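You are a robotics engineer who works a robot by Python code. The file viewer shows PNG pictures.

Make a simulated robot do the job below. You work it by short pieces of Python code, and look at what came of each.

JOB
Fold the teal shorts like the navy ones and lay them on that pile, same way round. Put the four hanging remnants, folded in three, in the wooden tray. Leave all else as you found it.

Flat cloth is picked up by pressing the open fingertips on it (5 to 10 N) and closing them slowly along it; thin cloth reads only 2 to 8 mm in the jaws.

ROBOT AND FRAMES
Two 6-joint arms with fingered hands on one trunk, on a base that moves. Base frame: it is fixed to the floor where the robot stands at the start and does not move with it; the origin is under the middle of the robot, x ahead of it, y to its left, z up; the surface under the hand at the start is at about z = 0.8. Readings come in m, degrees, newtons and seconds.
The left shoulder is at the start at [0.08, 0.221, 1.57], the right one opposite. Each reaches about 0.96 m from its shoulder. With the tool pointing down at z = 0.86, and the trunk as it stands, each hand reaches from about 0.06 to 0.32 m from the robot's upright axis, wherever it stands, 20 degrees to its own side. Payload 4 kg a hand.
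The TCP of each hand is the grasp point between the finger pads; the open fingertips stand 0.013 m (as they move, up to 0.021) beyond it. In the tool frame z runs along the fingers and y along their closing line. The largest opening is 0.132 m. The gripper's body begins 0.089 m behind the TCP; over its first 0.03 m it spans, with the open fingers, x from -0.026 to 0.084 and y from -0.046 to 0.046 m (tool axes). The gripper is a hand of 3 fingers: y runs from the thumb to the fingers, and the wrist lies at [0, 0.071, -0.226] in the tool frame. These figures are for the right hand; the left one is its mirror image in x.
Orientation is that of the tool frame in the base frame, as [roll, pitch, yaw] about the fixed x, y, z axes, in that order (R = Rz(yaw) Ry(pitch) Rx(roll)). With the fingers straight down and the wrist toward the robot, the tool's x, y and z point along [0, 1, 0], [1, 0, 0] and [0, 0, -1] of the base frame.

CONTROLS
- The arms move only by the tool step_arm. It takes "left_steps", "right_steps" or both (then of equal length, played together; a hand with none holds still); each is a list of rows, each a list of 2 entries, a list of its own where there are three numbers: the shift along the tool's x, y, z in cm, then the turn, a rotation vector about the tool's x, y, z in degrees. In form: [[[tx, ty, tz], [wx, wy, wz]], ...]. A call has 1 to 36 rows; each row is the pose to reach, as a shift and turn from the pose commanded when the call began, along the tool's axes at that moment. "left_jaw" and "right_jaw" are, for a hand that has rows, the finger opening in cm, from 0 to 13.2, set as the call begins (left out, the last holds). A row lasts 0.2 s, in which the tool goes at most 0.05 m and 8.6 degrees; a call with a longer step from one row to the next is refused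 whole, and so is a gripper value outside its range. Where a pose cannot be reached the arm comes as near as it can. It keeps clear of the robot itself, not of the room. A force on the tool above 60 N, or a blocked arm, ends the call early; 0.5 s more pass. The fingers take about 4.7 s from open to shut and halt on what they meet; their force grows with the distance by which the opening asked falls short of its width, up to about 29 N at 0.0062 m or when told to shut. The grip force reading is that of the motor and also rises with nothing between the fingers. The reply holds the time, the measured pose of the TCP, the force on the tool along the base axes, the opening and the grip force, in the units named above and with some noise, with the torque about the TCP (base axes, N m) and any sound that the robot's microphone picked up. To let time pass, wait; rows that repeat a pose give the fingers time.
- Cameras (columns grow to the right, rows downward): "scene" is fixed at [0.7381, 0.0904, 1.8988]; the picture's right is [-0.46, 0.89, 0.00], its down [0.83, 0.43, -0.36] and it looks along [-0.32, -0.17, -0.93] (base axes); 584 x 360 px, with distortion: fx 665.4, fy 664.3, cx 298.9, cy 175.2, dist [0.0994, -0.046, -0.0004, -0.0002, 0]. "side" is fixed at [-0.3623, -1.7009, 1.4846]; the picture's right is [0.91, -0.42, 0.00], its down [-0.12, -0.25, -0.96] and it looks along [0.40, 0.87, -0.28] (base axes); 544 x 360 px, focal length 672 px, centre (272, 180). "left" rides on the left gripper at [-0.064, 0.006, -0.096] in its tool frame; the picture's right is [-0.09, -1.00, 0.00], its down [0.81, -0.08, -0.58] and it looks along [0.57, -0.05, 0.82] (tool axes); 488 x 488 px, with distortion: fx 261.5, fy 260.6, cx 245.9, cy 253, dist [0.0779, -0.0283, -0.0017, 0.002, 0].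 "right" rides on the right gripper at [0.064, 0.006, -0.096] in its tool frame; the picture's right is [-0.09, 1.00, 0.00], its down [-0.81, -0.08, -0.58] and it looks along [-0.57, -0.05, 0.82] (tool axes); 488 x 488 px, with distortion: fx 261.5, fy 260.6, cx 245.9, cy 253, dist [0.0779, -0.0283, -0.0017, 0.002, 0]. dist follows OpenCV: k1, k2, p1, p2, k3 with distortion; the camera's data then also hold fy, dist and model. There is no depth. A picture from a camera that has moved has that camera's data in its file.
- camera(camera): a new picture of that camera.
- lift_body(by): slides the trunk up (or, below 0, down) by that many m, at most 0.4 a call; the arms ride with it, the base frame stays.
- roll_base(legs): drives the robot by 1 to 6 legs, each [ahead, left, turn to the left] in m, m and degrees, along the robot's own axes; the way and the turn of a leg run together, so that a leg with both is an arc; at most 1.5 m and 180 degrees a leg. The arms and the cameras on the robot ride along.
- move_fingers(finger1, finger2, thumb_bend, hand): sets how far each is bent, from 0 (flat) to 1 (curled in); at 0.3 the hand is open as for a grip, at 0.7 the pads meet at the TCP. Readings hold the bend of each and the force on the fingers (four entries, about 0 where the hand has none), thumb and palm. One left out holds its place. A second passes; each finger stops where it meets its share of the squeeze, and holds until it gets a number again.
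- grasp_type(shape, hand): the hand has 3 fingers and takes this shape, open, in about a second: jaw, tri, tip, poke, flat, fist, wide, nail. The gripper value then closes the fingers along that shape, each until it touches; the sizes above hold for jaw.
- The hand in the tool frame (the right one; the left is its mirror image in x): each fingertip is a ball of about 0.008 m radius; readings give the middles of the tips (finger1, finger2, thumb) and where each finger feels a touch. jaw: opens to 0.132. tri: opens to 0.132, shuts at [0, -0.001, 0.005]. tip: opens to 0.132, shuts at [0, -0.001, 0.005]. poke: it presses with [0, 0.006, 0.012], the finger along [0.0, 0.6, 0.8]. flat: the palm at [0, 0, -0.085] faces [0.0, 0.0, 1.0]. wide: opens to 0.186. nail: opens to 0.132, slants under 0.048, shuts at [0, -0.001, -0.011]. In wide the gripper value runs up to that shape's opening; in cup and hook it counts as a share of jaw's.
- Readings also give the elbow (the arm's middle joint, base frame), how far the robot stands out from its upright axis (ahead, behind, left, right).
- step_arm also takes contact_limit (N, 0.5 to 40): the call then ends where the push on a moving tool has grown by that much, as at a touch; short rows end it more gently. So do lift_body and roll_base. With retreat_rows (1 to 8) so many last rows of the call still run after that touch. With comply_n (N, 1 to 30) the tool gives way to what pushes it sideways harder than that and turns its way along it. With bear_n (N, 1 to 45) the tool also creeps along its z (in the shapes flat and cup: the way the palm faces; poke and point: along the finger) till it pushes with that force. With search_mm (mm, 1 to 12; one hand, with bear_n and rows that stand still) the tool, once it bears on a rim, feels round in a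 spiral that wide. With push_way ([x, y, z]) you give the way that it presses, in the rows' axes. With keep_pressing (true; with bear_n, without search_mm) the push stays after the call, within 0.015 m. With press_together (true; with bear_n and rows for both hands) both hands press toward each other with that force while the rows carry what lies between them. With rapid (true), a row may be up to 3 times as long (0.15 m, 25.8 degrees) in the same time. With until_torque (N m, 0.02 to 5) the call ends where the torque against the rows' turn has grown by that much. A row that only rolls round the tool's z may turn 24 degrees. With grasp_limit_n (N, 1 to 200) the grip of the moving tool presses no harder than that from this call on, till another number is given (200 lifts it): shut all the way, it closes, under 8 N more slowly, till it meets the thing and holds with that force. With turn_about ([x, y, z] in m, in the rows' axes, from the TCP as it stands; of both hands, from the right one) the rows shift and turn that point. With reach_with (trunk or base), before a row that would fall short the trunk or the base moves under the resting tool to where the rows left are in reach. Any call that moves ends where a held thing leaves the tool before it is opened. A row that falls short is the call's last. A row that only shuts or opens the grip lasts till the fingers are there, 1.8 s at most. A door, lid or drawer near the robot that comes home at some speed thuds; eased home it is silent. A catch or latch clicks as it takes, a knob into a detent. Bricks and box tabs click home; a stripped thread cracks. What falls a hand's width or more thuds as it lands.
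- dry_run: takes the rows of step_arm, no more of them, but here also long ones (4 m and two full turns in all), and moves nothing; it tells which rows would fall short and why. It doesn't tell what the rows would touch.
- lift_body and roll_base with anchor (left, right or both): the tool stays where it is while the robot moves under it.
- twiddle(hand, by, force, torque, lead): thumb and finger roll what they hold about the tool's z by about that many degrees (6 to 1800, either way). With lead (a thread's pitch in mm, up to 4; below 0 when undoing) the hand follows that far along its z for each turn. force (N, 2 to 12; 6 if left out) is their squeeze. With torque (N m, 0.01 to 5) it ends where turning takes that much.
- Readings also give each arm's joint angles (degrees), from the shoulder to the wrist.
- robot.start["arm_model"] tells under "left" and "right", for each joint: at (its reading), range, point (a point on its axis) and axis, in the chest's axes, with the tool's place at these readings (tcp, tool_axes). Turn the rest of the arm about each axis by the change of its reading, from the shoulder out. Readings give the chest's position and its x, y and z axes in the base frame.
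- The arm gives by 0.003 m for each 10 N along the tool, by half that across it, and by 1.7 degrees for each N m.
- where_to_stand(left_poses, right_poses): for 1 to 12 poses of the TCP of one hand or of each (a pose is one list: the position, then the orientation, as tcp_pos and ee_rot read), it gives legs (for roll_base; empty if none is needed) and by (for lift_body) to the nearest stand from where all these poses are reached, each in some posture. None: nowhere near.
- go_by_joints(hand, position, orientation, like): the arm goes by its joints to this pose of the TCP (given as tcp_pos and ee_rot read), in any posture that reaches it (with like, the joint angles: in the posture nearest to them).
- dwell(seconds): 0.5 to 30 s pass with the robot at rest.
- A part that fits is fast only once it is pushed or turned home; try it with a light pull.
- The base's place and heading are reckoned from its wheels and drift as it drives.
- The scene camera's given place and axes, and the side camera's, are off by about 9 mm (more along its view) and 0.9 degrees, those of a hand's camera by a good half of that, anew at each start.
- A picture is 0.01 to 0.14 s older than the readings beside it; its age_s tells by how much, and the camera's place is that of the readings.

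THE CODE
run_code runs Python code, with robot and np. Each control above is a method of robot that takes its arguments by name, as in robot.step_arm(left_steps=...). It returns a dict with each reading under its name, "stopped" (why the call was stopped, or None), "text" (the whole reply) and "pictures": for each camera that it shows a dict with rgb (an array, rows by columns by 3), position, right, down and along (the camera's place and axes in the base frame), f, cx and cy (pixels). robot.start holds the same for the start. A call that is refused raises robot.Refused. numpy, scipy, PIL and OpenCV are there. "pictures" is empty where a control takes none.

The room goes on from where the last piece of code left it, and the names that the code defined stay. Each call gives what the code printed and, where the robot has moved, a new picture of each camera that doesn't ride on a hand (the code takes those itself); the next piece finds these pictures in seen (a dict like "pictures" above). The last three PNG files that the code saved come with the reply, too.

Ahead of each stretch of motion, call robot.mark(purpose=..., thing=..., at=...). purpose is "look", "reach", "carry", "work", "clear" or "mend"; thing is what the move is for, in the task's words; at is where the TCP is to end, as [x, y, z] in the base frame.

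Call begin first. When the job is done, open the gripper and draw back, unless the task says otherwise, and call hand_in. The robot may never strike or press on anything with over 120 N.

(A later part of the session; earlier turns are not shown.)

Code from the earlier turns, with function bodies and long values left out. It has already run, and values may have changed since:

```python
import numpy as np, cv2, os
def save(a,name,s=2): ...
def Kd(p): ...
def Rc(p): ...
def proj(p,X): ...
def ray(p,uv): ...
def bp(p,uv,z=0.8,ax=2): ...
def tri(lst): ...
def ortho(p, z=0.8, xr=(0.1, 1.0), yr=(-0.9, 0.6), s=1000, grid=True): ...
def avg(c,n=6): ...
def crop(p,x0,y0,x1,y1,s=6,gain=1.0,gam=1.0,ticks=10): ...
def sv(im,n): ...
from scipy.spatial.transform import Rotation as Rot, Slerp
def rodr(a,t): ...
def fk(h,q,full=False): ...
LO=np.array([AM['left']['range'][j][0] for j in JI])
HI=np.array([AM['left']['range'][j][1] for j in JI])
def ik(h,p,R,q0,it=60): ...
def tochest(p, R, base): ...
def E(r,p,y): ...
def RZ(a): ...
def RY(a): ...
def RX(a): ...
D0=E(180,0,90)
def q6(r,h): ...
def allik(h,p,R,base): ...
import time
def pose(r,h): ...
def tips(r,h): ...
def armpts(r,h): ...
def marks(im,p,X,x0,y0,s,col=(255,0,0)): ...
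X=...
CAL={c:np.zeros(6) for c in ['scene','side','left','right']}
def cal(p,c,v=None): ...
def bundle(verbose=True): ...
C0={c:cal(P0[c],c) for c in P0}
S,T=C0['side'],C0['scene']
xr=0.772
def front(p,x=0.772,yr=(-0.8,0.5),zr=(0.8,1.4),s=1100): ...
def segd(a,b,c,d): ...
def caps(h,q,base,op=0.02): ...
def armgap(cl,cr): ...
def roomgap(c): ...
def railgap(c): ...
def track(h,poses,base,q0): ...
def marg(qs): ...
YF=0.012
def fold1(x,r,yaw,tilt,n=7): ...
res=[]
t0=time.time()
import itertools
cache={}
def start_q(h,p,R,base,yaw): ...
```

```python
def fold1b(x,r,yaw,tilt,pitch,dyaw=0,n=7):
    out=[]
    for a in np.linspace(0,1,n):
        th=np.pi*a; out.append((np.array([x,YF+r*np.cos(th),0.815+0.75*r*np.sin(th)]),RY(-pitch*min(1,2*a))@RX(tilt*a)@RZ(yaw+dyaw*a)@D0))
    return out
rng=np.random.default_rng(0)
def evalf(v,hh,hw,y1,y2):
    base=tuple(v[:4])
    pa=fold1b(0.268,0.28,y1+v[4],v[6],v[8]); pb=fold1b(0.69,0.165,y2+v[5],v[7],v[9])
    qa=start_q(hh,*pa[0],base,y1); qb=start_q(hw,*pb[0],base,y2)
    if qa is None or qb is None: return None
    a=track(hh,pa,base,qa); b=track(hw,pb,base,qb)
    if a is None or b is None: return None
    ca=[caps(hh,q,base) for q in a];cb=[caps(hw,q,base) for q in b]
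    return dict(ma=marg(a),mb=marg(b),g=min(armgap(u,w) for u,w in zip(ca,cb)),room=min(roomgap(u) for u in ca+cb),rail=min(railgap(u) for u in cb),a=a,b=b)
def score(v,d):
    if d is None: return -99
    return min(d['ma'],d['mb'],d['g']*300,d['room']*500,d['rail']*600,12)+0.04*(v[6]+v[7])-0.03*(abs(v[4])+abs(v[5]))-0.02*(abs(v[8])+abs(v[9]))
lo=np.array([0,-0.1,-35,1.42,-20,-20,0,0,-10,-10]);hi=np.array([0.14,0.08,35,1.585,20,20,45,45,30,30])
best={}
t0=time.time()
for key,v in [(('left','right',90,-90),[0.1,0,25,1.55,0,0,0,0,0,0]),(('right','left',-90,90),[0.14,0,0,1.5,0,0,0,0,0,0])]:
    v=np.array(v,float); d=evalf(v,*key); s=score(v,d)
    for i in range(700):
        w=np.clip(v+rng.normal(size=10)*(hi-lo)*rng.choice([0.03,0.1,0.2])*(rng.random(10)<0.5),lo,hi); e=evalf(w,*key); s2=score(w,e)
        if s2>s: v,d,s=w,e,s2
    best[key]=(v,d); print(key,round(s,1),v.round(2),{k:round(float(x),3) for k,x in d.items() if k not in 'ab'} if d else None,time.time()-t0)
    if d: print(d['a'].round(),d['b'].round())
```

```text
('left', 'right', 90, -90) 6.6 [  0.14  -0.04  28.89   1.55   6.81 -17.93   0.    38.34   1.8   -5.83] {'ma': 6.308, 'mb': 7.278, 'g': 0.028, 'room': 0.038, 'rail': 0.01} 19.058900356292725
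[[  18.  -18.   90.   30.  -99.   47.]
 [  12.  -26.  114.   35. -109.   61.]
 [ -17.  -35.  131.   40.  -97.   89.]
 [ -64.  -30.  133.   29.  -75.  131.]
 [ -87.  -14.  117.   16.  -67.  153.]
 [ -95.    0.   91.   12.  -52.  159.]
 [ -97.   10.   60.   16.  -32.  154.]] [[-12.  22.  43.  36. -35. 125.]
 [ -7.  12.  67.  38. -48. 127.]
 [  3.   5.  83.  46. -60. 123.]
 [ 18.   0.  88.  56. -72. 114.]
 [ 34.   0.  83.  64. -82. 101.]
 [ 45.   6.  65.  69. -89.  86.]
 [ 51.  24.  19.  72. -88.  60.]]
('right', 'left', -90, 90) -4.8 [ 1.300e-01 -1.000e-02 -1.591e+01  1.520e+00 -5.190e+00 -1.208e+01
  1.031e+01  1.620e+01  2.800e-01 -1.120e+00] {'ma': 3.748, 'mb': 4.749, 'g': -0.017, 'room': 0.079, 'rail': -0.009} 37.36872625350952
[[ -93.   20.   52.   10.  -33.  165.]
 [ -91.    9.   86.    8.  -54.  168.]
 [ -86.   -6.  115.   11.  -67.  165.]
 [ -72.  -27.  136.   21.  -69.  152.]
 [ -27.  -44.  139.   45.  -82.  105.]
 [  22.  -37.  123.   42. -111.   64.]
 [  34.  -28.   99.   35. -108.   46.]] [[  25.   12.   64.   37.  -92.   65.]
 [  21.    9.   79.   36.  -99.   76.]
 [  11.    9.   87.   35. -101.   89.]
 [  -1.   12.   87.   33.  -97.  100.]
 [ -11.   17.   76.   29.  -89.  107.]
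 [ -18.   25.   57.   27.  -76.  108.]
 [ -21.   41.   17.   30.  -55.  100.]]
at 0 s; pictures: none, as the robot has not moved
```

```python
def fold1c(x,r,yaw,tilt,pitch,dyaw=0,n=4,half=0.1):
    h=np.sqrt((0.93*r)**2-half**2); a=np.arctan2(h,half); up=[];dn=[]
    Rm=RY(-pitch*0.5)@RX(tilt*0.4)@RZ(yaw+dyaw*0.5)@D0
    for t in np.linspace(0,1,n):
        rr=r*(1-0.07*t)
        up.append((np.array([x,YF+rr*np.cos(a*t),0.815+rr*np.sin(a*t)]),RY(-pitch*0.5*t)@RX(tilt*0.4*t)@RZ(yaw+dyaw*0.5*t)@D0))
        s=1-t; rr=r*(1-0.07*s)
        dn.append((np.array([x,YF-rr*np.cos(a*s),0.815+rr*np.sin(a*s)]),RY(-pitch*(0.5+0.5*t))@RX(tilt*(0.4+0.6*t))@RZ(yaw+dyaw*(0.5+0.5*t))@D0))
    return up,dn
def evalf(v,hh,hw,y1,y2):
    b1=tuple(v[:4]); b2=(v[0],v[1]-0.2,v[2],v[3])
    pa=fold1c(0.268,0.28,y1+v[4],v[6],v[8]); pb=fold1c(0.69,0.165,y2+v[5],v[7],v[9])
    qa=start_q(hh,*pa[0][0],b1,y1); qb=start_q(hw,*pb[0][0],b1,y2)
    if qa is None or qb is None: return None
    a=track(hh,pa[0],b1,qa); b=track(hw,pb[0],b1,qb)
    if a is None or b is None: return None
    a2=track(hh,pa[1],b2,a[-1]); b2_=track(hw,pb[1],b2,b[-1])
    if a2 is None or b2_ is None: return None
    ca=[caps(hh,q,b1) for q in a]+[caps(hh,q,b2) for q in a2];cb=[caps(hw,q,b1) for q in b]+[caps(hw,q,b2) for q in b2_]
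    a=np.vstack([a,a2]);b=np.vstack([b,b2_])
    return dict(ma=marg(a),mb=marg(b),g=min(armgap(u,w) for u,w in zip(ca,cb)),room=min(roomgap(u) for u in ca+cb),rail=min(railgap(u) for u in cb),a=a,b=b)
def score(v,d):
    if d is None: return -99
    return min(d['ma'],d['mb'],d['g']*250,d['room']*400,d['rail']*500,12)+0.04*(v[6]+v[7])-0.05*(abs(v[4])+abs(v[5]))-0.02*(abs(v[8])+abs(v[9]))
lo=np.array([0,-0.1,-35,1.42,-20,-20,0,0,-10,-10]);hi=np.array([0.13,0.08,35,1.585,20,20,40,40,30,30])
t0=time.time()
for key,v in [(('left','right',90,-90),[0.1,0.05,25,1.55,0,0,0,0,0,0]),(('right','left',-90,90),[0.12,0.08,-15,1.5,0,0,0,0,0,0])]:
    v=np.array(v,float); d=evalf(v,*key); s=score(v,d)
    for i in range(700):
        w=np.clip(v+rng.normal(size=10)*(hi-lo)*rng.choice([0.03,0.1,0.2])*(rng.random(10)<0.5),lo,hi); e=evalf(w,*key); s2=score(w,e)
        if s2>s: v,d,s=w,e,s2
    best[key]=(v,d); print(key,round(s,1),v.round(2).tolist(),{k:round(float(x),3) for k,x in d.items() if k not in 'ab'} if d else None,time.time()-t0)
    if d: print(np.c_[d['a'].round(),d['b'].round()])
```

```text
('left', 'right', 90, -90) 8.5 [0.11, -0.0, 24.4, 1.54, -0.08, -20.0, 38.27, 40.0, 2.78, -9.38] {'ma': 6.969, 'mb': 8.114, 'g': 0.026, 'room': 0.035, 'rail': 0.013} 20.90573811531067
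[[  13.  -21.   95.   31.  -99.   51.  -11.   22.   45.   35.  -38.  123.]
 [   1.  -30.  119.   32. -104.   68.   -8.   16.   62.   38.  -48.  125.]
 [ -25.  -33.  135.   30. -100.   96.   -3.   12.   73.   43.  -56.  125.]
 [ -58.  -25.  140.   20.  -99.  129.    3.    8.   81.   49.  -63.  123.]
 [ -58.  -25.  140.   20.  -99.  129.    3.    8.   81.   49.  -63.  123.]
 [ -79.  -14.  122.    9.  -94.  146.   11.    8.   73.   63.  -64.  110.]
 [ -88.   -3.   97.    2.  -85.  153.   17.   11.   58.   75.  -67.   95.]
 [ -92.   10.   63.   -2.  -70.  158.   21.   25.   20.   90.  -71.   69.]]
('right', 'left', -90, 90) 1.9 [0.13, 0.07, -8.5, 1.5, -0.01, -1.34, 29.28, 35.78, 0.71, -2.98] {'ma': 1.78, 'mb': 5.896, 'g': 0.003, 'room': 0.062, 'rail': -0.001} 42.11746835708618
[[ -85.    3.   78.   13.  -43.  160.    5.   13.   65.   41.  -80.   84.]
 [ -84.   -5.  104.   12.  -57.  162.    1.   12.   76.   35.  -85.   94.]
 [ -79.  -14.  126.   15.  -66.  160.   -4.   13.   82.   30.  -90.  103.]
 [ -69.  -28.  143.   25.  -69.  151.  -10.   15.   84.   25.  -93.  110.]
 [ -69.  -28.  143.   25.  -69.  151.  -10.   15.   84.   25.  -93.  110.]
 [ -37.  -46.  140.   53.  -68.  109.  -16.   20.   73.   18.  -87.  114.]
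 [  12.  -44.  122.   59. -103.   70.  -21.   26.   56.   12.  -79.  117.]
 [  33.  -33.   96.   50. -113.   46.  -25.   41.   18.    7.  -61.  119.]]
at 0 s; pictures: none, as the robot has not moved
```

```python
def arc(x,r0_,r1_,yaw,mid,end,n=9,k=0.78,z0=0.815,z1=0.832):
    out=[]
    for a in np.linspace(0,1,n):
        th=np.pi*a; r=r0_+(r1_-r0_)*a
        w=np.array(end)*a+np.array(mid)*4*a*(1-a)   # tilt,pitch,dyaw
        out.append((np.array([x,YF+r*np.cos(th),z0+(z1-z0)*a+k*r*np.sin(th)]),RY(-w[1])@RX(w[0])@RZ(yaw+w[2])@D0))
    return out
XH,XW=0.277,0.683
def evalf(v):
    base=tuple(v[:4])
    pa=arc(XH,0.29,0.275,90+v[4],v[6:9],v[9:12]); pb=arc(XW,0.18,0.165,-90+v[5],v[12:15],v[15:18])
    qa=start_q('left',*pa[0],base,90); qb=start_q('right',*pb[0],base,-90)
    if qa is None or qb is None: return None
    a=track('left',pa,base,qa); b=track('right',pb,base,qb)
    if a is None or b is None: return None
    ca=[caps('left',q,base) for q in a];cb=[caps('right',q,base) for q in b]
    return dict(a=a,b=b,g=np.array([armgap(u,w) for u,w in zip(ca,cb)]),room=np.array([roomgap(u) for u in ca+cb]),rail=np.array([railgap(u) for u in cb]))
def pen(x,m): return (np.clip(1-np.array(x)/m,0,None)**2).sum()
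def score(v,d):
    if d is None: return -1e3
    c=0
    for q in (d['a'],d['b']): c+=pen(q-LO,14)+pen(HI-q,14)+pen(np.abs(q[:,4])-8,14)+pen(q[:,2]-12,18)
    c+=2*pen(d['g'],0.06)+pen(d['room'],0.035)+pen(d['rail'],0.035)
    c+=(v[4]/25)**2*0.3+((v[5]+12)/25)**2*0.3+0.1*((v[[6,7,8,12,13,14]]/25)**2).sum()+0.4*((v[[10,11,16,17]]/20)**2).sum()+0.2*(((v[[9,15]]-35)/35)**2).sum()
    return -c
lo=np.array([0,-0.1,-35,1.42,-25,-25]+[-30,-30,-30,-10,-20,-20]*2,float);hi=np.array([0.13,0.08,35,1.585,25,25]+[30,30,30,45,25,20]*2,float)
v=np.array([0.13,-0.04,28,1.545,7,-18,0,0,0,0,2,0,0,0,0,38,-5,0.]);d=evalf(v);s=score(v,d);print(s)
t0=time.time()
for i in range(2200):
    w=np.clip(v+rng.normal(size=18)*(hi-lo)*rng.choice([0.02,0.06,0.15])*(rng.random(18)<0.3),lo,hi); e=evalf(w); s2=score(w,e)
    if s2>s: v,d,s=w,e,s2
print(s,v.round(3).tolist(),time.time()-t0); print(np.c_[d['a'].round(),d['b'].round()]); print(d['g'].round(3),d['room'].round(3),d['rail'].round(3))
V1=v.copy()
```

```text
-10.562383560403875
-0.5700603313702164 [0.12, -0.029, 28.128, 1.569, 9.187, -23.094, -2.979, 11.114, -2.593, 7.262, -3.269, -1.625, 30.0, -2.531, 5.132, 37.379, 2.152, -0.302] 84.61385416984558
[[  15.  -15.   84.   32.  -94.   51.  -13.   28.   29.   40.  -26.  122.]
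 [  14.  -24.  106.   36. -102.   56.   -4.   13.   58.   61.  -40.  108.]
 [   0.  -32.  123.   41.  -99.   69.    6.    6.   68.   77.  -53.   97.]
 [ -33.  -37.  133.   39.  -81.   96.   18.    3.   72.   86.  -67.   91.]
 [ -68.  -29.  133.   23.  -69.  131.   31.    2.   70.   90.  -81.   88.]
 [ -86.  -15.  120.   11.  -67.  150.   41.    6.   62.   89.  -91.   83.]
 [ -92.   -2.  101.    8.  -62.  157.   49.   11.   51.   85.  -97.   77.]
 [ -95.    9.   77.   10.  -52.  158.   53.   16.   38.   79.  -95.   67.]
 [ -94.   20.   47.   18.  -38.  152.   52.   19.   29.   74.  -86.   60.]]
[0.297 0.316 0.299 0.213 0.119 0.057 0.057 0.072 0.12 ] [0.029 0.049 0.11  0.175 0.094 0.14  0.192 0.18  0.099 0.083 0.11  0.108
 0.108 0.108 0.109 0.11  0.112 0.077] [0.05  0.043 0.036 0.029 0.028 0.034 0.043 0.053 0.067]
at 0 s; pictures: none, as the robot has not moved
```

```python
from scipy.interpolate import CubicSpline, PchipInterpolator
from scipy.spatial.transform import RotationSpline
ST={'r':robot.start}
CMD={h:pose(robot.start,h) for h in ['left','right']}
# odometry -> true room:  p_true = RZ(a) p_odo + t
OD={'a':0.0,'t':np.zeros(3)}
def w2o(p,R): Q=RZ(OD['a']); return Q.T@(np.array(p,float)-OD['t']),Q.T@R
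def o2w(p,R): Q=RZ(OD['a']); return Q@np.array(p,float)+OD['t'],Q@R
def now(h): return o2w(*pose(ST['r'],h))
def cmd(h): return o2w(*CMD[h])
def basenow():
    r=ST['r']; x,y,hd=r['robot x, y, heading']; p,_=o2w([x,y,0],np.eye(3)); return (p[0],p[1],hd+OD['a'],r['chest position'][2])
def curve(keys,u):
    n=len(keys); t=np.arange(n); Pp=np.array([k[0] for k in keys],float); Rr=Rot.from_matrix(np.array([k[1] for k in keys]))
    if n==2: return Pp[0]+(Pp[1]-Pp[0])*u[:,None],Slerp(t,Rr)(u)
    pos=PchipInterpolator(t,Pp)(u)
    rv=[np.zeros(3)]
    for i in range(1,n): rv.append((Rr[i]*Rr[i-1].inv()).as_rotvec())
    cum=np.cumsum(rv,0); cs=PchipInterpolator(t,cum)(u); out=[]
    for uu,c in zip(u,cs):
        i=min(int(uu),n-2); f=uu-i
        out.append(Rot.from_rotvec(c-cum[i]-(cum[i+1]-cum[i])*f)*Rot.from_rotvec((cum[i+1]-cum[i])*f)*Rr[i])
    return pos,Rot.concatenate(out)
def plan(keys,v=0.035,w=7.5,ease=(1,1),nmin=2,start=None):
    # keys: {hand:[(p,R),...]} in room frame, without the start pose
    K={h:[(start[h] if start else cmd(h))]+list(k) for h,k in keys.items()}; n=len(next(iter(K.values())))
    u=np.linspace(0,n-1,60*(n-1)+1); ds=np.zeros(len(u)-1)
    for h in K:
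        p,R=curve(K[h],u); ds=np.maximum(ds,np.maximum(np.linalg.norm(np.diff(p,axis=0),axis=1)/v,np.degrees((R[1:]*R[:-1].inv()).magnitude())/w))
    s=np.r_[0,np.cumsum(ds+1e-9)]; N=max(nmin,1)
    while True:
        i=np.arange(N)+0.5; wt=np.ones(N)
        if ease[0]: wt=np.minimum(wt,(i+0.3)/2.3)
        if ease[1]: wt=np.minimum(wt,(N-i+0.3)/2.6)
        if wt.sum()>=s[-1]: break
        N+=1
    uu=np.interp(np.cumsum(wt)/wt.sum()*s[-1],s,u); uu[-1]=n-1
    out={}
    for h in K:
        p,R=curve(K[h],uu); out[h]=list(zip(p,R.as_matrix()))
    return out
def rows(h,path):
    p0,R0=CMD[h]; o=[]
    for p,R in path:
        p,R=w2o(p,R); o.append([(R0.T@(p-p0)*100).round(3).tolist(),np.degrees(Rot.from_matrix(R0.T@R).as_rotvec()).round(3).tolist()])
    return o
def check(paths,base=None,q0=None,op=0.03,pr=True):
    base=base or basenow(); Q={};CP={}
    n=len(next(iter(paths.values())))
    for h in ['left','right']:
        q=np.array(q0[h]) if q0 else q6(ST['r'],h)
        if h in paths:
            qs=[];es=[]
            for p,R in paths[h]:
                q,e=ik(h,*tochest(p,R,base),q,40); qs.append(q); es.append(e)
            Q[h]=np.array(qs)
            if pr: print(h,'n',n,'err %.4f'%max(es),'margin %.0f'%min((Q[h]-LO).min(),(HI-Q[h]).min()),'|q5|min %.0f'%np.abs(Q[h][:,4]).min(),'elbow min %.0f'%Q[h][:,2].min(),'max dq %.0f'%(np.abs(np.diff(Q[h],axis=0)).max() if n>1 else 0),'end',Q[h][-1].round().tolist())
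        else: Q[h]=np.array([q]*n)
        CP[h]=[caps(h,q,base,op) for q in Q[h]]
    if pr: print('armgap %.3f'%min(armgap(a,b) for a,b in zip(CP['left'],CP['right'])),'room %.3f'%min(roomgap(c) for h in CP for c in CP[h]),'rail %.3f'%min(railgap(c) for h in CP for c in CP[h]))
    return Q
def dry(paths):
    r=robot.dry_run(**{h+'_steps':rows(h,p[:36]) for h,p in paths.items()}); print(r['text'])
def show(r):
    print('t',r['time_s'],'stopped',r['stopped'],'base',r['robot x, y, heading'],'chest z',r['chest position'][2])
    for h in ['left','right']:
        p,R=o2w(*pose(r,h))
        print(' ',h,p.round(4).tolist(),r[h+'_ee_rot'],'F',r[h+'_contact_force'],'w',r[h+'_gripper_width'],'gf',r[h+'_gripper_force'],'ff',r[h+'_finger forces'],'tips',r[h+'_fingertips'],'q',q6(r,h).round().tolist())
    extra=[l for l in r['text'].split('\n') if l.split(':')[0] not in robot.start]
    if extra: print('  ',extra)
def go(paths,jaw=None,resync=False,quiet=False,**kw):
    n=len(next(iter(paths.values()))); 
    for i in range(0,n,36):
        a={h+'_steps':rows(h,p[i:i+36]) for h,p in paths.items()}
        if jaw is not None and i==0:
            for h in paths:
                j=jaw.get(h) if isinstance(jaw,dict) else jaw
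                if j is not None: a[h+'_jaw']=j
        r=robot.step_arm(**a,**kw); ST['r']=r
        for h,p in paths.items():
            tgt=w2o(*p[i:i+36][-1]); m=pose(r,h)
            off=np.linalg.norm(tgt[0]-m[0])
            CMD[h]=m if (r['stopped'] or resync) else tgt
            if off>0.004 and not resync: print('  !',h,'off by %.3f'%off)
        if r['stopped']: break
    if not quiet: show(r)
    return r
def drive(x,y,hd,**kw):
    b=basenow(); d=RZ(b[2]).T@np.array([x-b[0],y-b[1],0]); th=np.radians(hd-b[2])
    if abs(th)>1e-4:
        V=np.array([[np.sin(th),-(1-np.cos(th))],[1-np.cos(th),np.sin(th)]])/th; d[:2]=np.linalg.solve(V,d[:2])
    r=robot.roll_base(legs=[[round(float(d[0]),4),round(float(d[1]),4),round(float(np.degrees(th)),2)]],**kw); ST['r']=r
    for h in CMD: CMD[h]=pose(r,h)
    show(r); return r
def rel(pR,bfrom,bto):
    # the pose that, held at stand bto, becomes pR at stand bfrom
    p,R=pR; Q=RZ(bto[2]-bfrom[2]); o1=np.array([bfrom[0],bfrom[1],bfrom[3]]);o2=np.array([bto[0],bto[1],bto[3]])
    return o2+Q@(np.array(p)-o1),Q@R
def pic(c,n=1):
    p=cal(avg(c,n),c)
    if c in('left','right'):
        Q=RZ(OD['a']); p['position']=Q@p['position']+OD['t']
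        for k in('right','down','along'): p[k]=Q@p[k]
    return p
B1=(0.12,-0.03,28,basenow()[3])
RL1=RZ(98)@D0; RR1=RZ(-112)@D0
preL=(np.array([XH,0.30,0.875]),RL1); preR=(np.array([XW,0.19,0.875]),RR1)
kl=rel(preL,B1,basenow()); kr=rel(preR,B1,basenow()); print(kl[0],kr[0])
pa=plan({'left':[kl],'right':[kr]},w=8)
check(pa); dry(pa)
```

```text
[0.2937868  0.21858902 0.875     ] [ 0.60162415 -0.06806786  0.875     ]
left n 20 err 0.0190 margin 0 |q5|min 103 elbow min 47 max dq 4 end [15.0, -19.0, 98.0, 33.0, -103.0, 56.0]
right n 20 err 0.0000 margin 1 |q5|min 41 elbow min 44 max dq 10 end [-13.0, 19.0, 55.0, 27.0, -41.0, 138.0]
armgap 0.209 room 0.109 rail 0.097
left hand would fall short: row 2, 3, 4, 5, 6, 7, 8, 9, 10, 11, 12, 13, 14 (row 2: joint 5 at its end (1 is at the shoulder); short by 0.005 m and 1.0 degrees; another posture of the arm reaches the last pose; with reach_with the robot looks for a place from which the rows are in reach)
left fingertips at the last pose, as now bent (base frame): [[0.329, 0.284, 0.871], [0.306, 0.293, 0.871], [0.267, 0.148, 0.872]]
right fingertips at the last pose, as now bent (base frame): [[0.552, -0.125, 0.871], [0.536, -0.107, 0.871], [0.658, -0.02, 0.872]]
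at 0 s; pictures: scene, side
```

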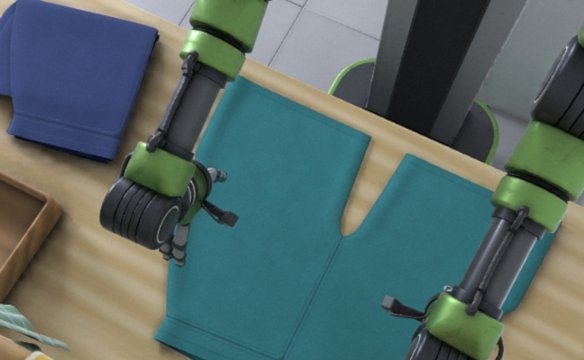

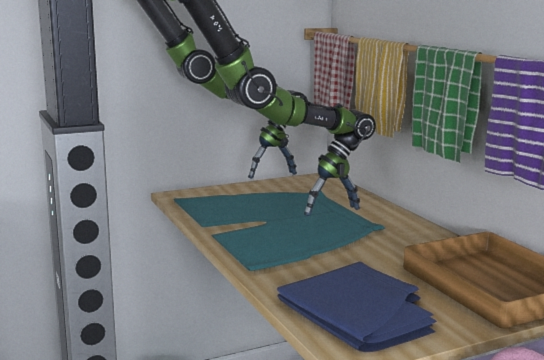

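```python
def mid(a,b,f=0.5,dp=(0,0,0),Q=np.eye(3)):
    R=Slerp([0,1],Rot.from_matrix([a[1],b[1]]))(f).as_matrix(); return (a[0]+(b[0]-a[0])*f+np.array(dp),Q@R)
pa=plan({'left':[mid(cmd('left'),kl,0.45,Q=RY(-11)),kl],'right':[mid(cmd('right'),kr,0.45),kr]},w=8)
check(pa); 
r=robot.dry_run(**{h+'_steps':rows(h,p) for h,p in pa.items()}); print(r['text'])
if 'fall short' not in r['text']:
    robot.mark(purpose='reach',thing='teal shorts',at=[XH,0.30,0.875])
    go(pa,jaw=4.5)
    drive(*B1[:3])
    Pa={c:pic(c,3) for c in CAL}
    sv(np.hstack([crop(Pa['left'],0,0,488,488,2),crop(Pa['right'],0,0,488,488,2)]),'a.png')
```

```text
left n 20 err 0.0001 margin 0 |q5|min 103 elbow min 49 max dq 7 end [15.0, -19.0, 98.0, 33.0, -103.0, 56.0]
right n 20 err 0.0000 margin 1 |q5|min 41 elbow min 44 max dq 10 end [-13.0, 19.0, 55.0, 27.0, -41.0, 138.0]
armgap 0.211 room 0.109 rail 0.097
every row is in reach
left fingertips at the last pose, as now bent (base frame): [[0.329, 0.284, 0.871], [0.306, 0.293, 0.871], [0.267, 0.148, 0.872]]
right fingertips at the last pose, as now bent (base frame): [[0.552, -0.125, 0.871], [0.536, -0.107, 0.871], [0.658, -0.02, 0.872]]
t 5.3 stopped None base [0.001, -0.0001, 0.2] chest z 1.5694
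  left [0.2926, 0.2191, 0.8755] [179.9, 0.1, 159.9] F [0.3, 0.2, 0.0] w 0.0455 gf 0.1 ff [0.0, 0.1, 0.0, 0.1, 0.0, 0.0] tips [[-0.0122, 0.0306, 0.0046], [0.012, 0.0295, 0.0049], [0.0001, -0.0324, 0.004]] q [15.0, -19.0, 98.0, 32.0, -103.0, 55.0]
  right [0.6007, -0.0683, 0.8764] [180.0, 0.1, -49.7] F [-0.1, 0.0, 0.3] w 0.0435 gf 0.0 ff [0.1, 0.0, 0.1, 0.0, 0.0, 0.0] tips [[0.0121, 0.0299, 0.0051], [-0.0118, 0.0297, 0.0055], [0.0, -0.032, 0.0052]] q [-13.0, 19.0, 57.0, 27.0, -42.0, 138.0]
   ["left joints allow a turn about the tool's z of: [30.0, -100.0]", "right joints allow a turn about the tool's z of: [20.0, -70.0]"]
t 7.0 stopped None base [0.1171, -0.0302, 27.4] chest z 1.5694
  left [0.2808, 0.2991, 0.8751] [180.0, 0.0, -172.7] F [-0.3, 0.0, -0.4] w 0.0455 gf 0.0 ff [0.0, 0.0, 0.0, 0.1, 0.0, 0.1] tips [[-0.0122, 0.0306, 0.0046], [0.012, 0.0295, 0.0049], [0.0001, -0.0324, 0.004]] q [15.0, -19.0, 98.0, 32.0, -103.0, 55.0]
  right [0.6866, 0.1857, 0.8754] [179.8, 0.2, -22.3] F [-0.6, 0.3, -0.4] w 0.0435 gf 0.0 ff [0.1, 0.0, 0.1, 0.0, 0.1, 0.1] tips [[0.0121, 0.0299, 0.0051], [-0.0118, 0.0297, 0.0055], [0.0, -0.032, 0.0052]] q [-13.0, 18.0, 57.0, 26.0, -42.0, 138.0]
at 7 s; pictures: scene, side, a.png
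```

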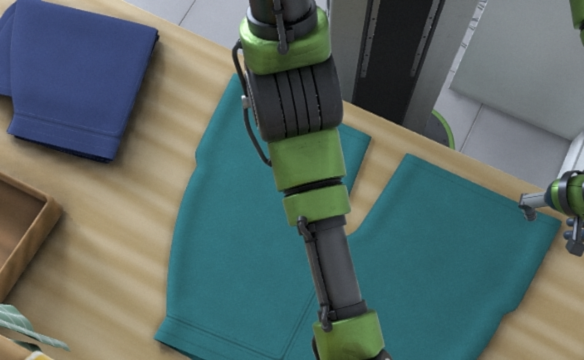

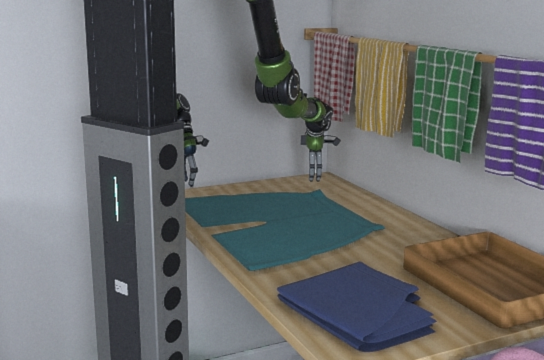

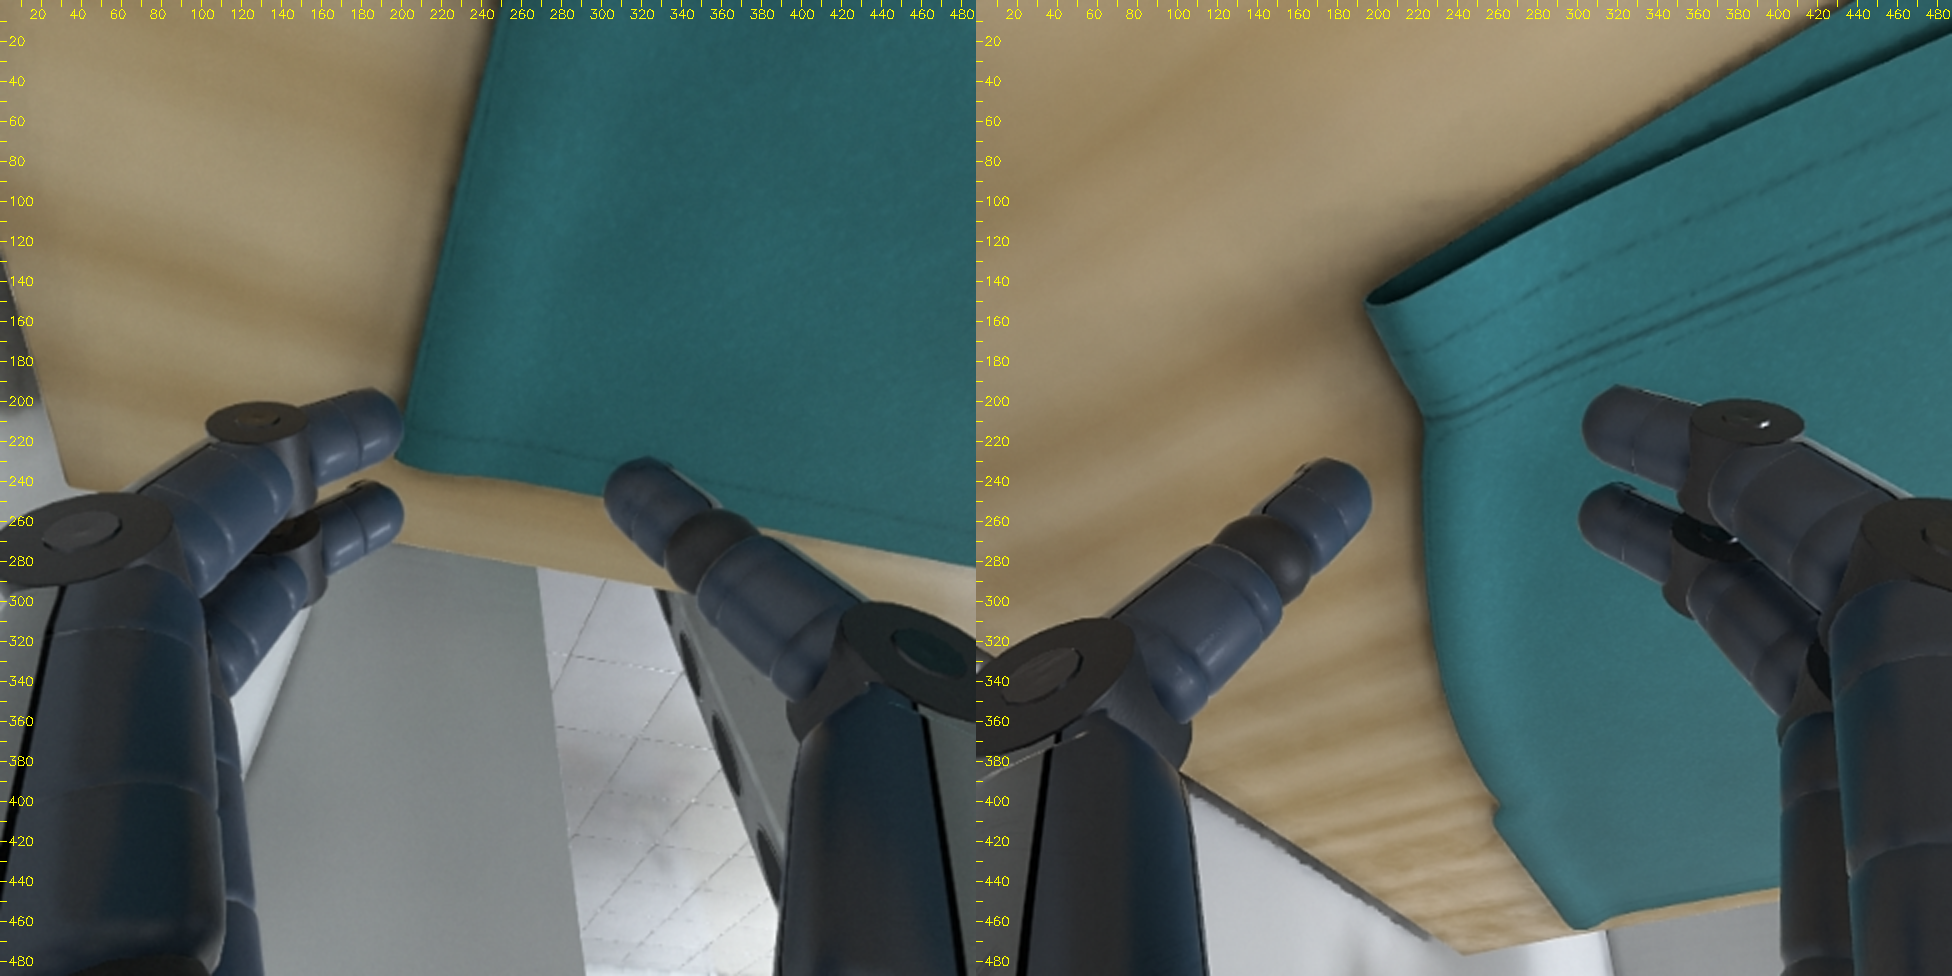

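```python
def ortho2(p,z,xr,yr,s=3000,pts=None,step=0.02):
    im=ortho(p,z,xr,yr,s,False); ov=im.copy()
    for x in np.arange(np.ceil(xr[0]/step)*step,xr[1],step):
        r=int(round((xr[1]-x)*s)); cv2.line(ov,(0,r),(im.shape[1],r),(255,255,255),1); [cv2.putText(a,'%.2f'%x,(2,r-2),0,0.42,(255,255,0),1) for a in(im,ov)]
    for y in np.arange(np.ceil(yr[0]/step)*step,yr[1],step):
        c=int(round((yr[1]-y)*s)); cv2.line(ov,(c,0),(c,im.shape[0]),(255,255,255),1); [cv2.putText(a,'%.2f'%y,(c+2,12),0,0.42,(255,255,0),1) for a in(im,ov)]
    im=cv2.addWeighted(im,0.78,ov,0.22,0)
    if pts is not None:
        for q in pts: cv2.circle(im,(int((yr[1]-q[1])*s),int((xr[1]-q[0])*s)),int(0.008*s),(255,60,60),1)
    return im
def wtips(h):
    p,R=now(h); return p+np.array(ST['r'][h+'_fingertips'])@R.T
print('hem corner',bp(Pa['left'],[(196,228)],0.806).round(4),'table corner',bp(Pa['left'],[(34,242)],0.8).round(4),'edge',bp(Pa['left'],[(200,271),(330,292)],0.8).round(4))
print('waist corner',bp(Pa['right'],[(194,149),(222,210),(261,402)],0.806).round(4))
print('scene hem',bp(Pa['scene'],[(560,220)],0.806))
sv(np.hstack([ortho2(Pa['left'],0.806,(0.16,0.40),(0.2,0.44),pts=wtips('left')),ortho2(Pa['right'],0.806,(0.56,0.80),(0.08,0.32),pts=wtips('right'))]),'a.png')
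X=np.vstack([wtips('left'),wtips('right')])
sv(marks(crop(Pa['side'],170,20,420,220,6,1.3),Pa['side'],X,170,20,6),'b.png')
sv(marks(crop(Pa['scene'],400,0,584,280,4,1.3),Pa['scene'],X,400,0,4),'c.png')
```

```text
hem corner [[0.2403 0.3288 0.806 ]] table corner [[0.1967 0.4471 0.8   ]] edge [[0.1956 0.3215 0.8   ]
 [0.1972 0.2053 0.8   ]]
waist corner [[0.7221 0.2037 0.806 ]
 [0.681  0.2091 0.806 ]
 [0.4351 0.2982 0.806 ]]
scene hem [[0.23943705 0.32556957 0.806     ]]
Traceback (most recent call last):
  File "code17", line 17, in <module>
    sv(np.hstack([ortho2(Pa['left'],0.806,(0.16,0.40),(0.2,0.44),pts=wtips('left')),ortho2(Pa['right'],0.806,(0.56,0.80),(0.08,0.32),pts=wtips('right'))]),'a.png')
       ~~~~~~~~~^^^^^^^^^^^^^^^^^^^^^^^^^^^^^^^^^^^^^^^^^^^^^^^^^^^^^^^^^^^^^^^^^^^^^^^^^^^^^^^^^^^^^^^^^^^^^^^^^^^^^^^^^^^^^^^^^^^^^^^^^^^^^^^^^^^^^^^^^^
ValueError: all the input array dimensions except for the concatenation axis must match exactly, but along dimension 0, the array at index 0 has size 721 and the array at index 1 has size 720
at 7 s; pictures: none, as the robot has not moved
```

```python
def hs(*ims):
    H=max(i.shape[0] for i in ims); return np.hstack([np.pad(i,((0,H-i.shape[0]),(0,4),(0,0))) for i in ims])
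def vs(*ims):
    W=max(i.shape[1] for i in ims); return np.vstack([np.pad(i,((0,4),(0,W-i.shape[1]),(0,0))) for i in ims])
sv(hs(ortho2(Pa['left'],0.806,(0.16,0.40),(0.2,0.44),pts=wtips('left')),ortho2(Pa['right'],0.806,(0.56,0.80),(0.08,0.32),pts=wtips('right'))),'a.png')
X=np.vstack([wtips('left'),wtips('right')])
sv(marks(crop(Pa['side'],170,20,420,220,6,1.3),Pa['side'],X,170,20,6),'b.png')
sv(marks(crop(Pa['scene'],400,0,584,280,4,1.3),Pa['scene'],X,400,0,4),'c.png')
```

```text
at 7 s; pictures: a.png, b.png, c.png
```

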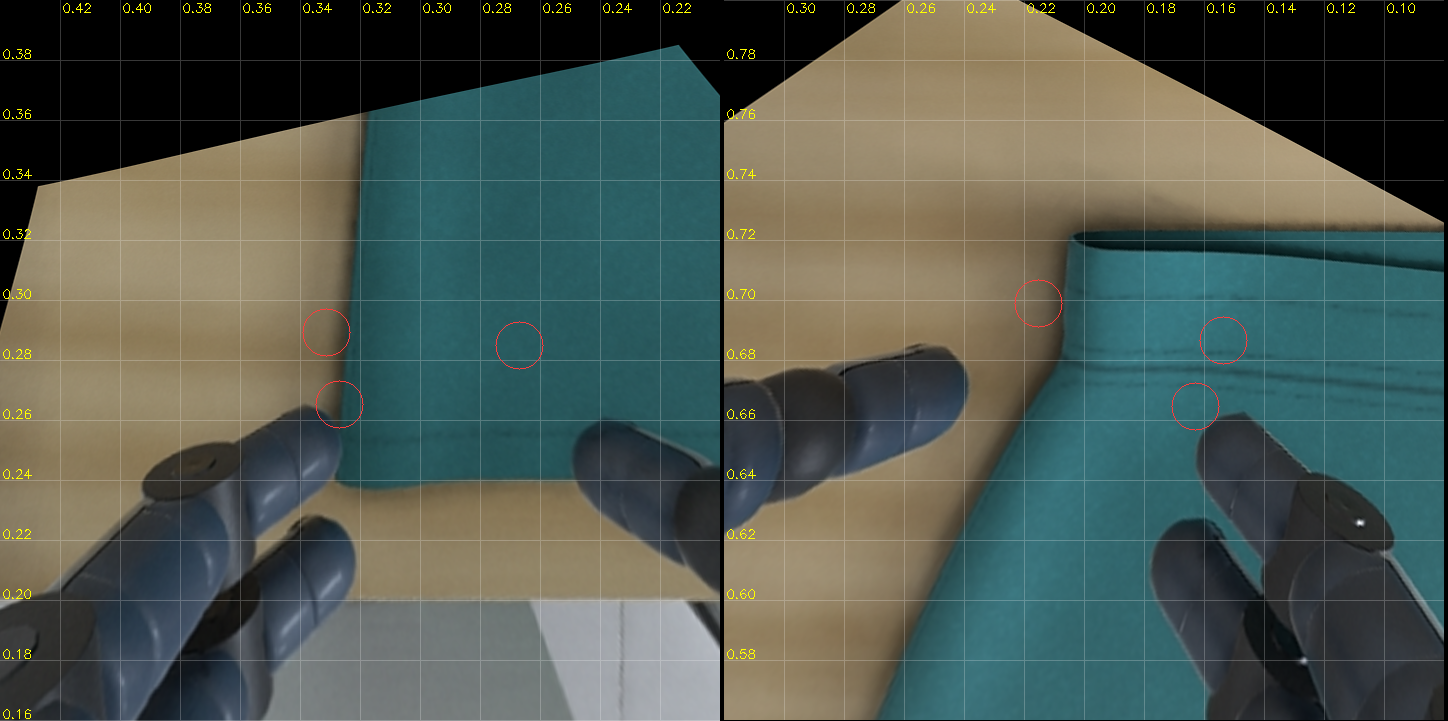

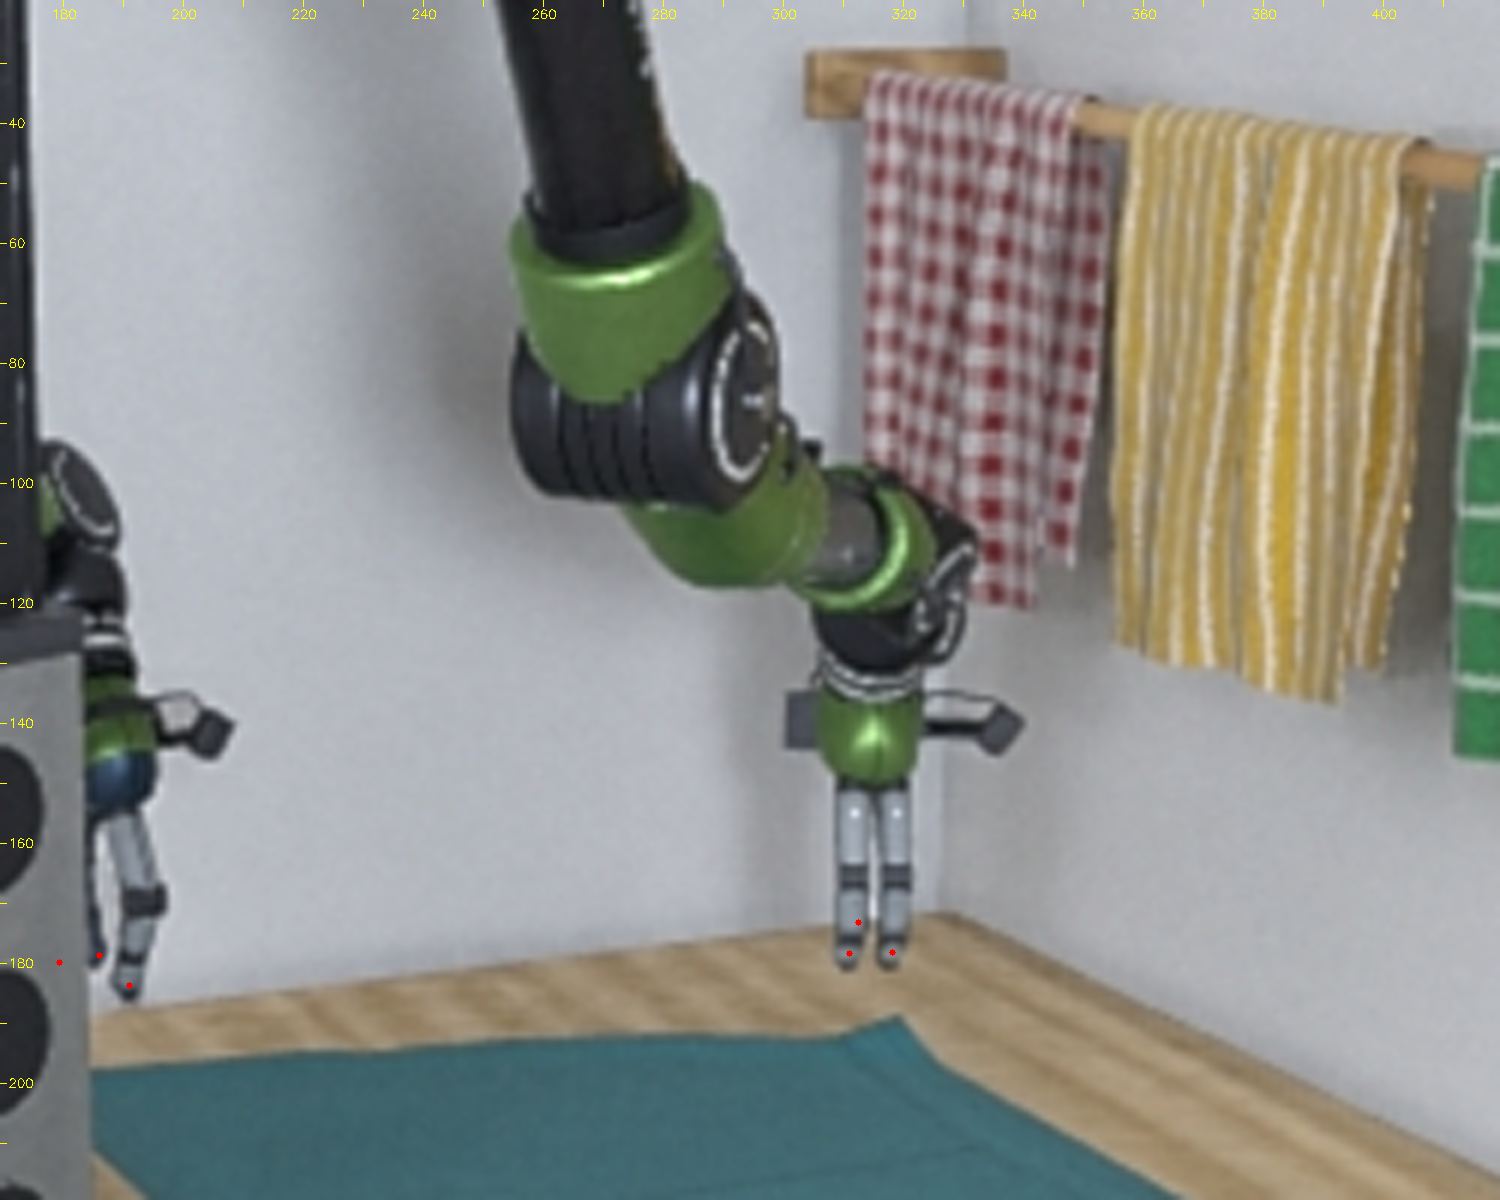

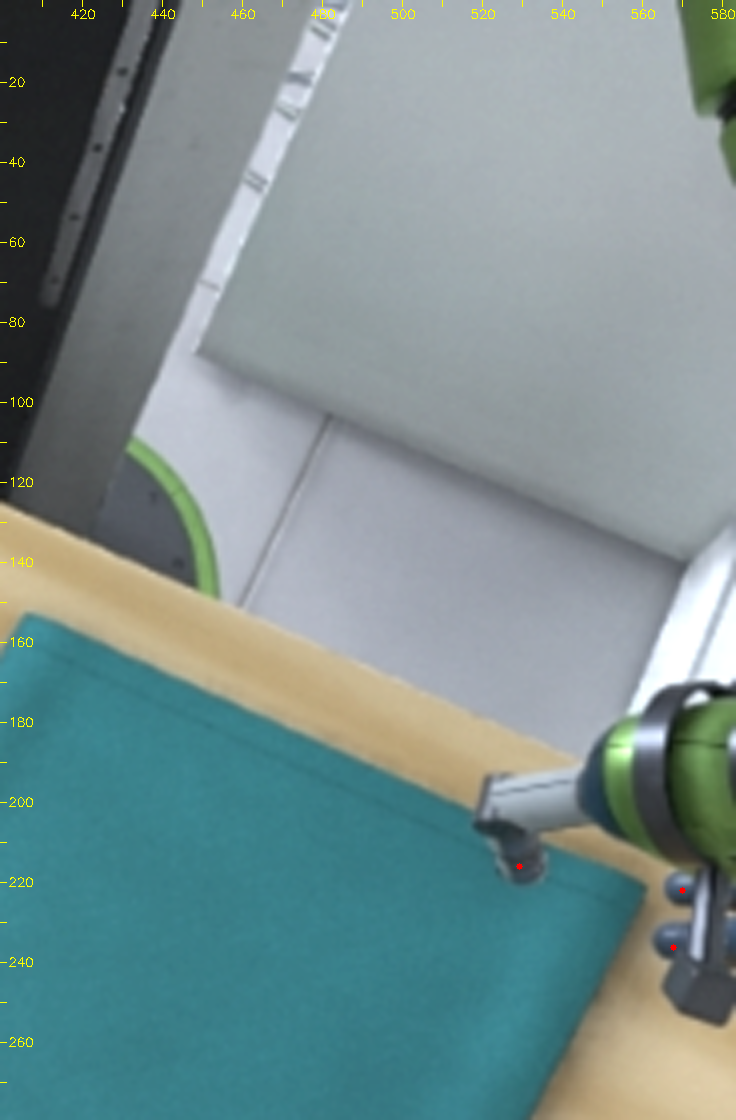

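```python
print('cabinet',bp(Pa['scene'],[(448,88),(570,140)],0.0).round(3))
RL1=RZ(96)@D0; RR1=RZ(-110)@D0
gL=np.array([0.277,0.310,0.824]); gR=np.array([0.686,0.194,0.824])
pa=plan({'left':[(gL,RL1)],'right':[(gR,RR1)]},v=0.02)
check(pa)
robot.mark(purpose='reach',thing='teal shorts',at=gL.tolist())
go(pa,quiet=True)
def hold(hs_,n): return {h:[cmd(h)]*n for h in hs_}
BH=['left','right']
r=go(hold(BH,5),bear_n=7,resync=True)
Pb={c:pic(c) for c in BH}
sv(hs(crop(Pb['left'],0,60,488,420,2,1.3),crop(Pb['right'],0,60,488,420,2,1.3)),'a.png')
```

```text
cabinet [[-0.389  0.041  0.   ]
 [-0.387  0.441 -0.   ]]
left n 5 err 0.0002 margin 13 |q5|min 97 elbow min 85 max dq 4 end [17.0, -14.0, 85.0, 31.0, -97.0, 49.0]
right n 5 err 0.0001 margin 26 |q5|min 28 elbow min 28 max dq 8 end [-13.0, 30.0, 28.0, 42.0, -28.0, 118.0]
armgap 0.297 room 0.020 rail 0.038
t 9.9 stopped None base [0.117, -0.0302, 27.4] chest z 1.5696
  left [0.2755, 0.3095, 0.8155] [-179.8, 0.0, -173.8] F [0.0, 0.0, 2.3] w 0.0454 gf 0.1 ff [0.1, 0.1, 0.0, 0.0, 0.0, 0.0] tips [[-0.0122, 0.0306, 0.0046], [0.012, 0.0295, 0.0049], [-0.0001, -0.031, 0.0048]] q [18.0, -14.0, 84.0, 30.0, -96.0, 47.0]
  right [0.6859, 0.1947, 0.8156] [179.7, -0.1, -20.2] F [-2.3, -0.9, 10.2] w 0.0448 gf 0.0 ff [0.0, 0.0, 0.0, 0.0, 0.1, 0.1] tips [[0.0117, 0.0311, 0.0052], [-0.0122, 0.031, 0.0049], [0.0, -0.032, 0.0052]] q [-14.0, 32.0, 23.0, 46.0, -26.0, 114.0]
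   ['left_mean force: [0.09, 0.24, 0.64]', 'right_mean force: [-0.9, -0.25, 3.32]', "left joints allow a turn about the tool's z of: [230.0, -100.0]", "right joints allow a turn about the tool's z of: [10.0, 0.0]"]
at 10 s; pictures: scene, side, a.png
```

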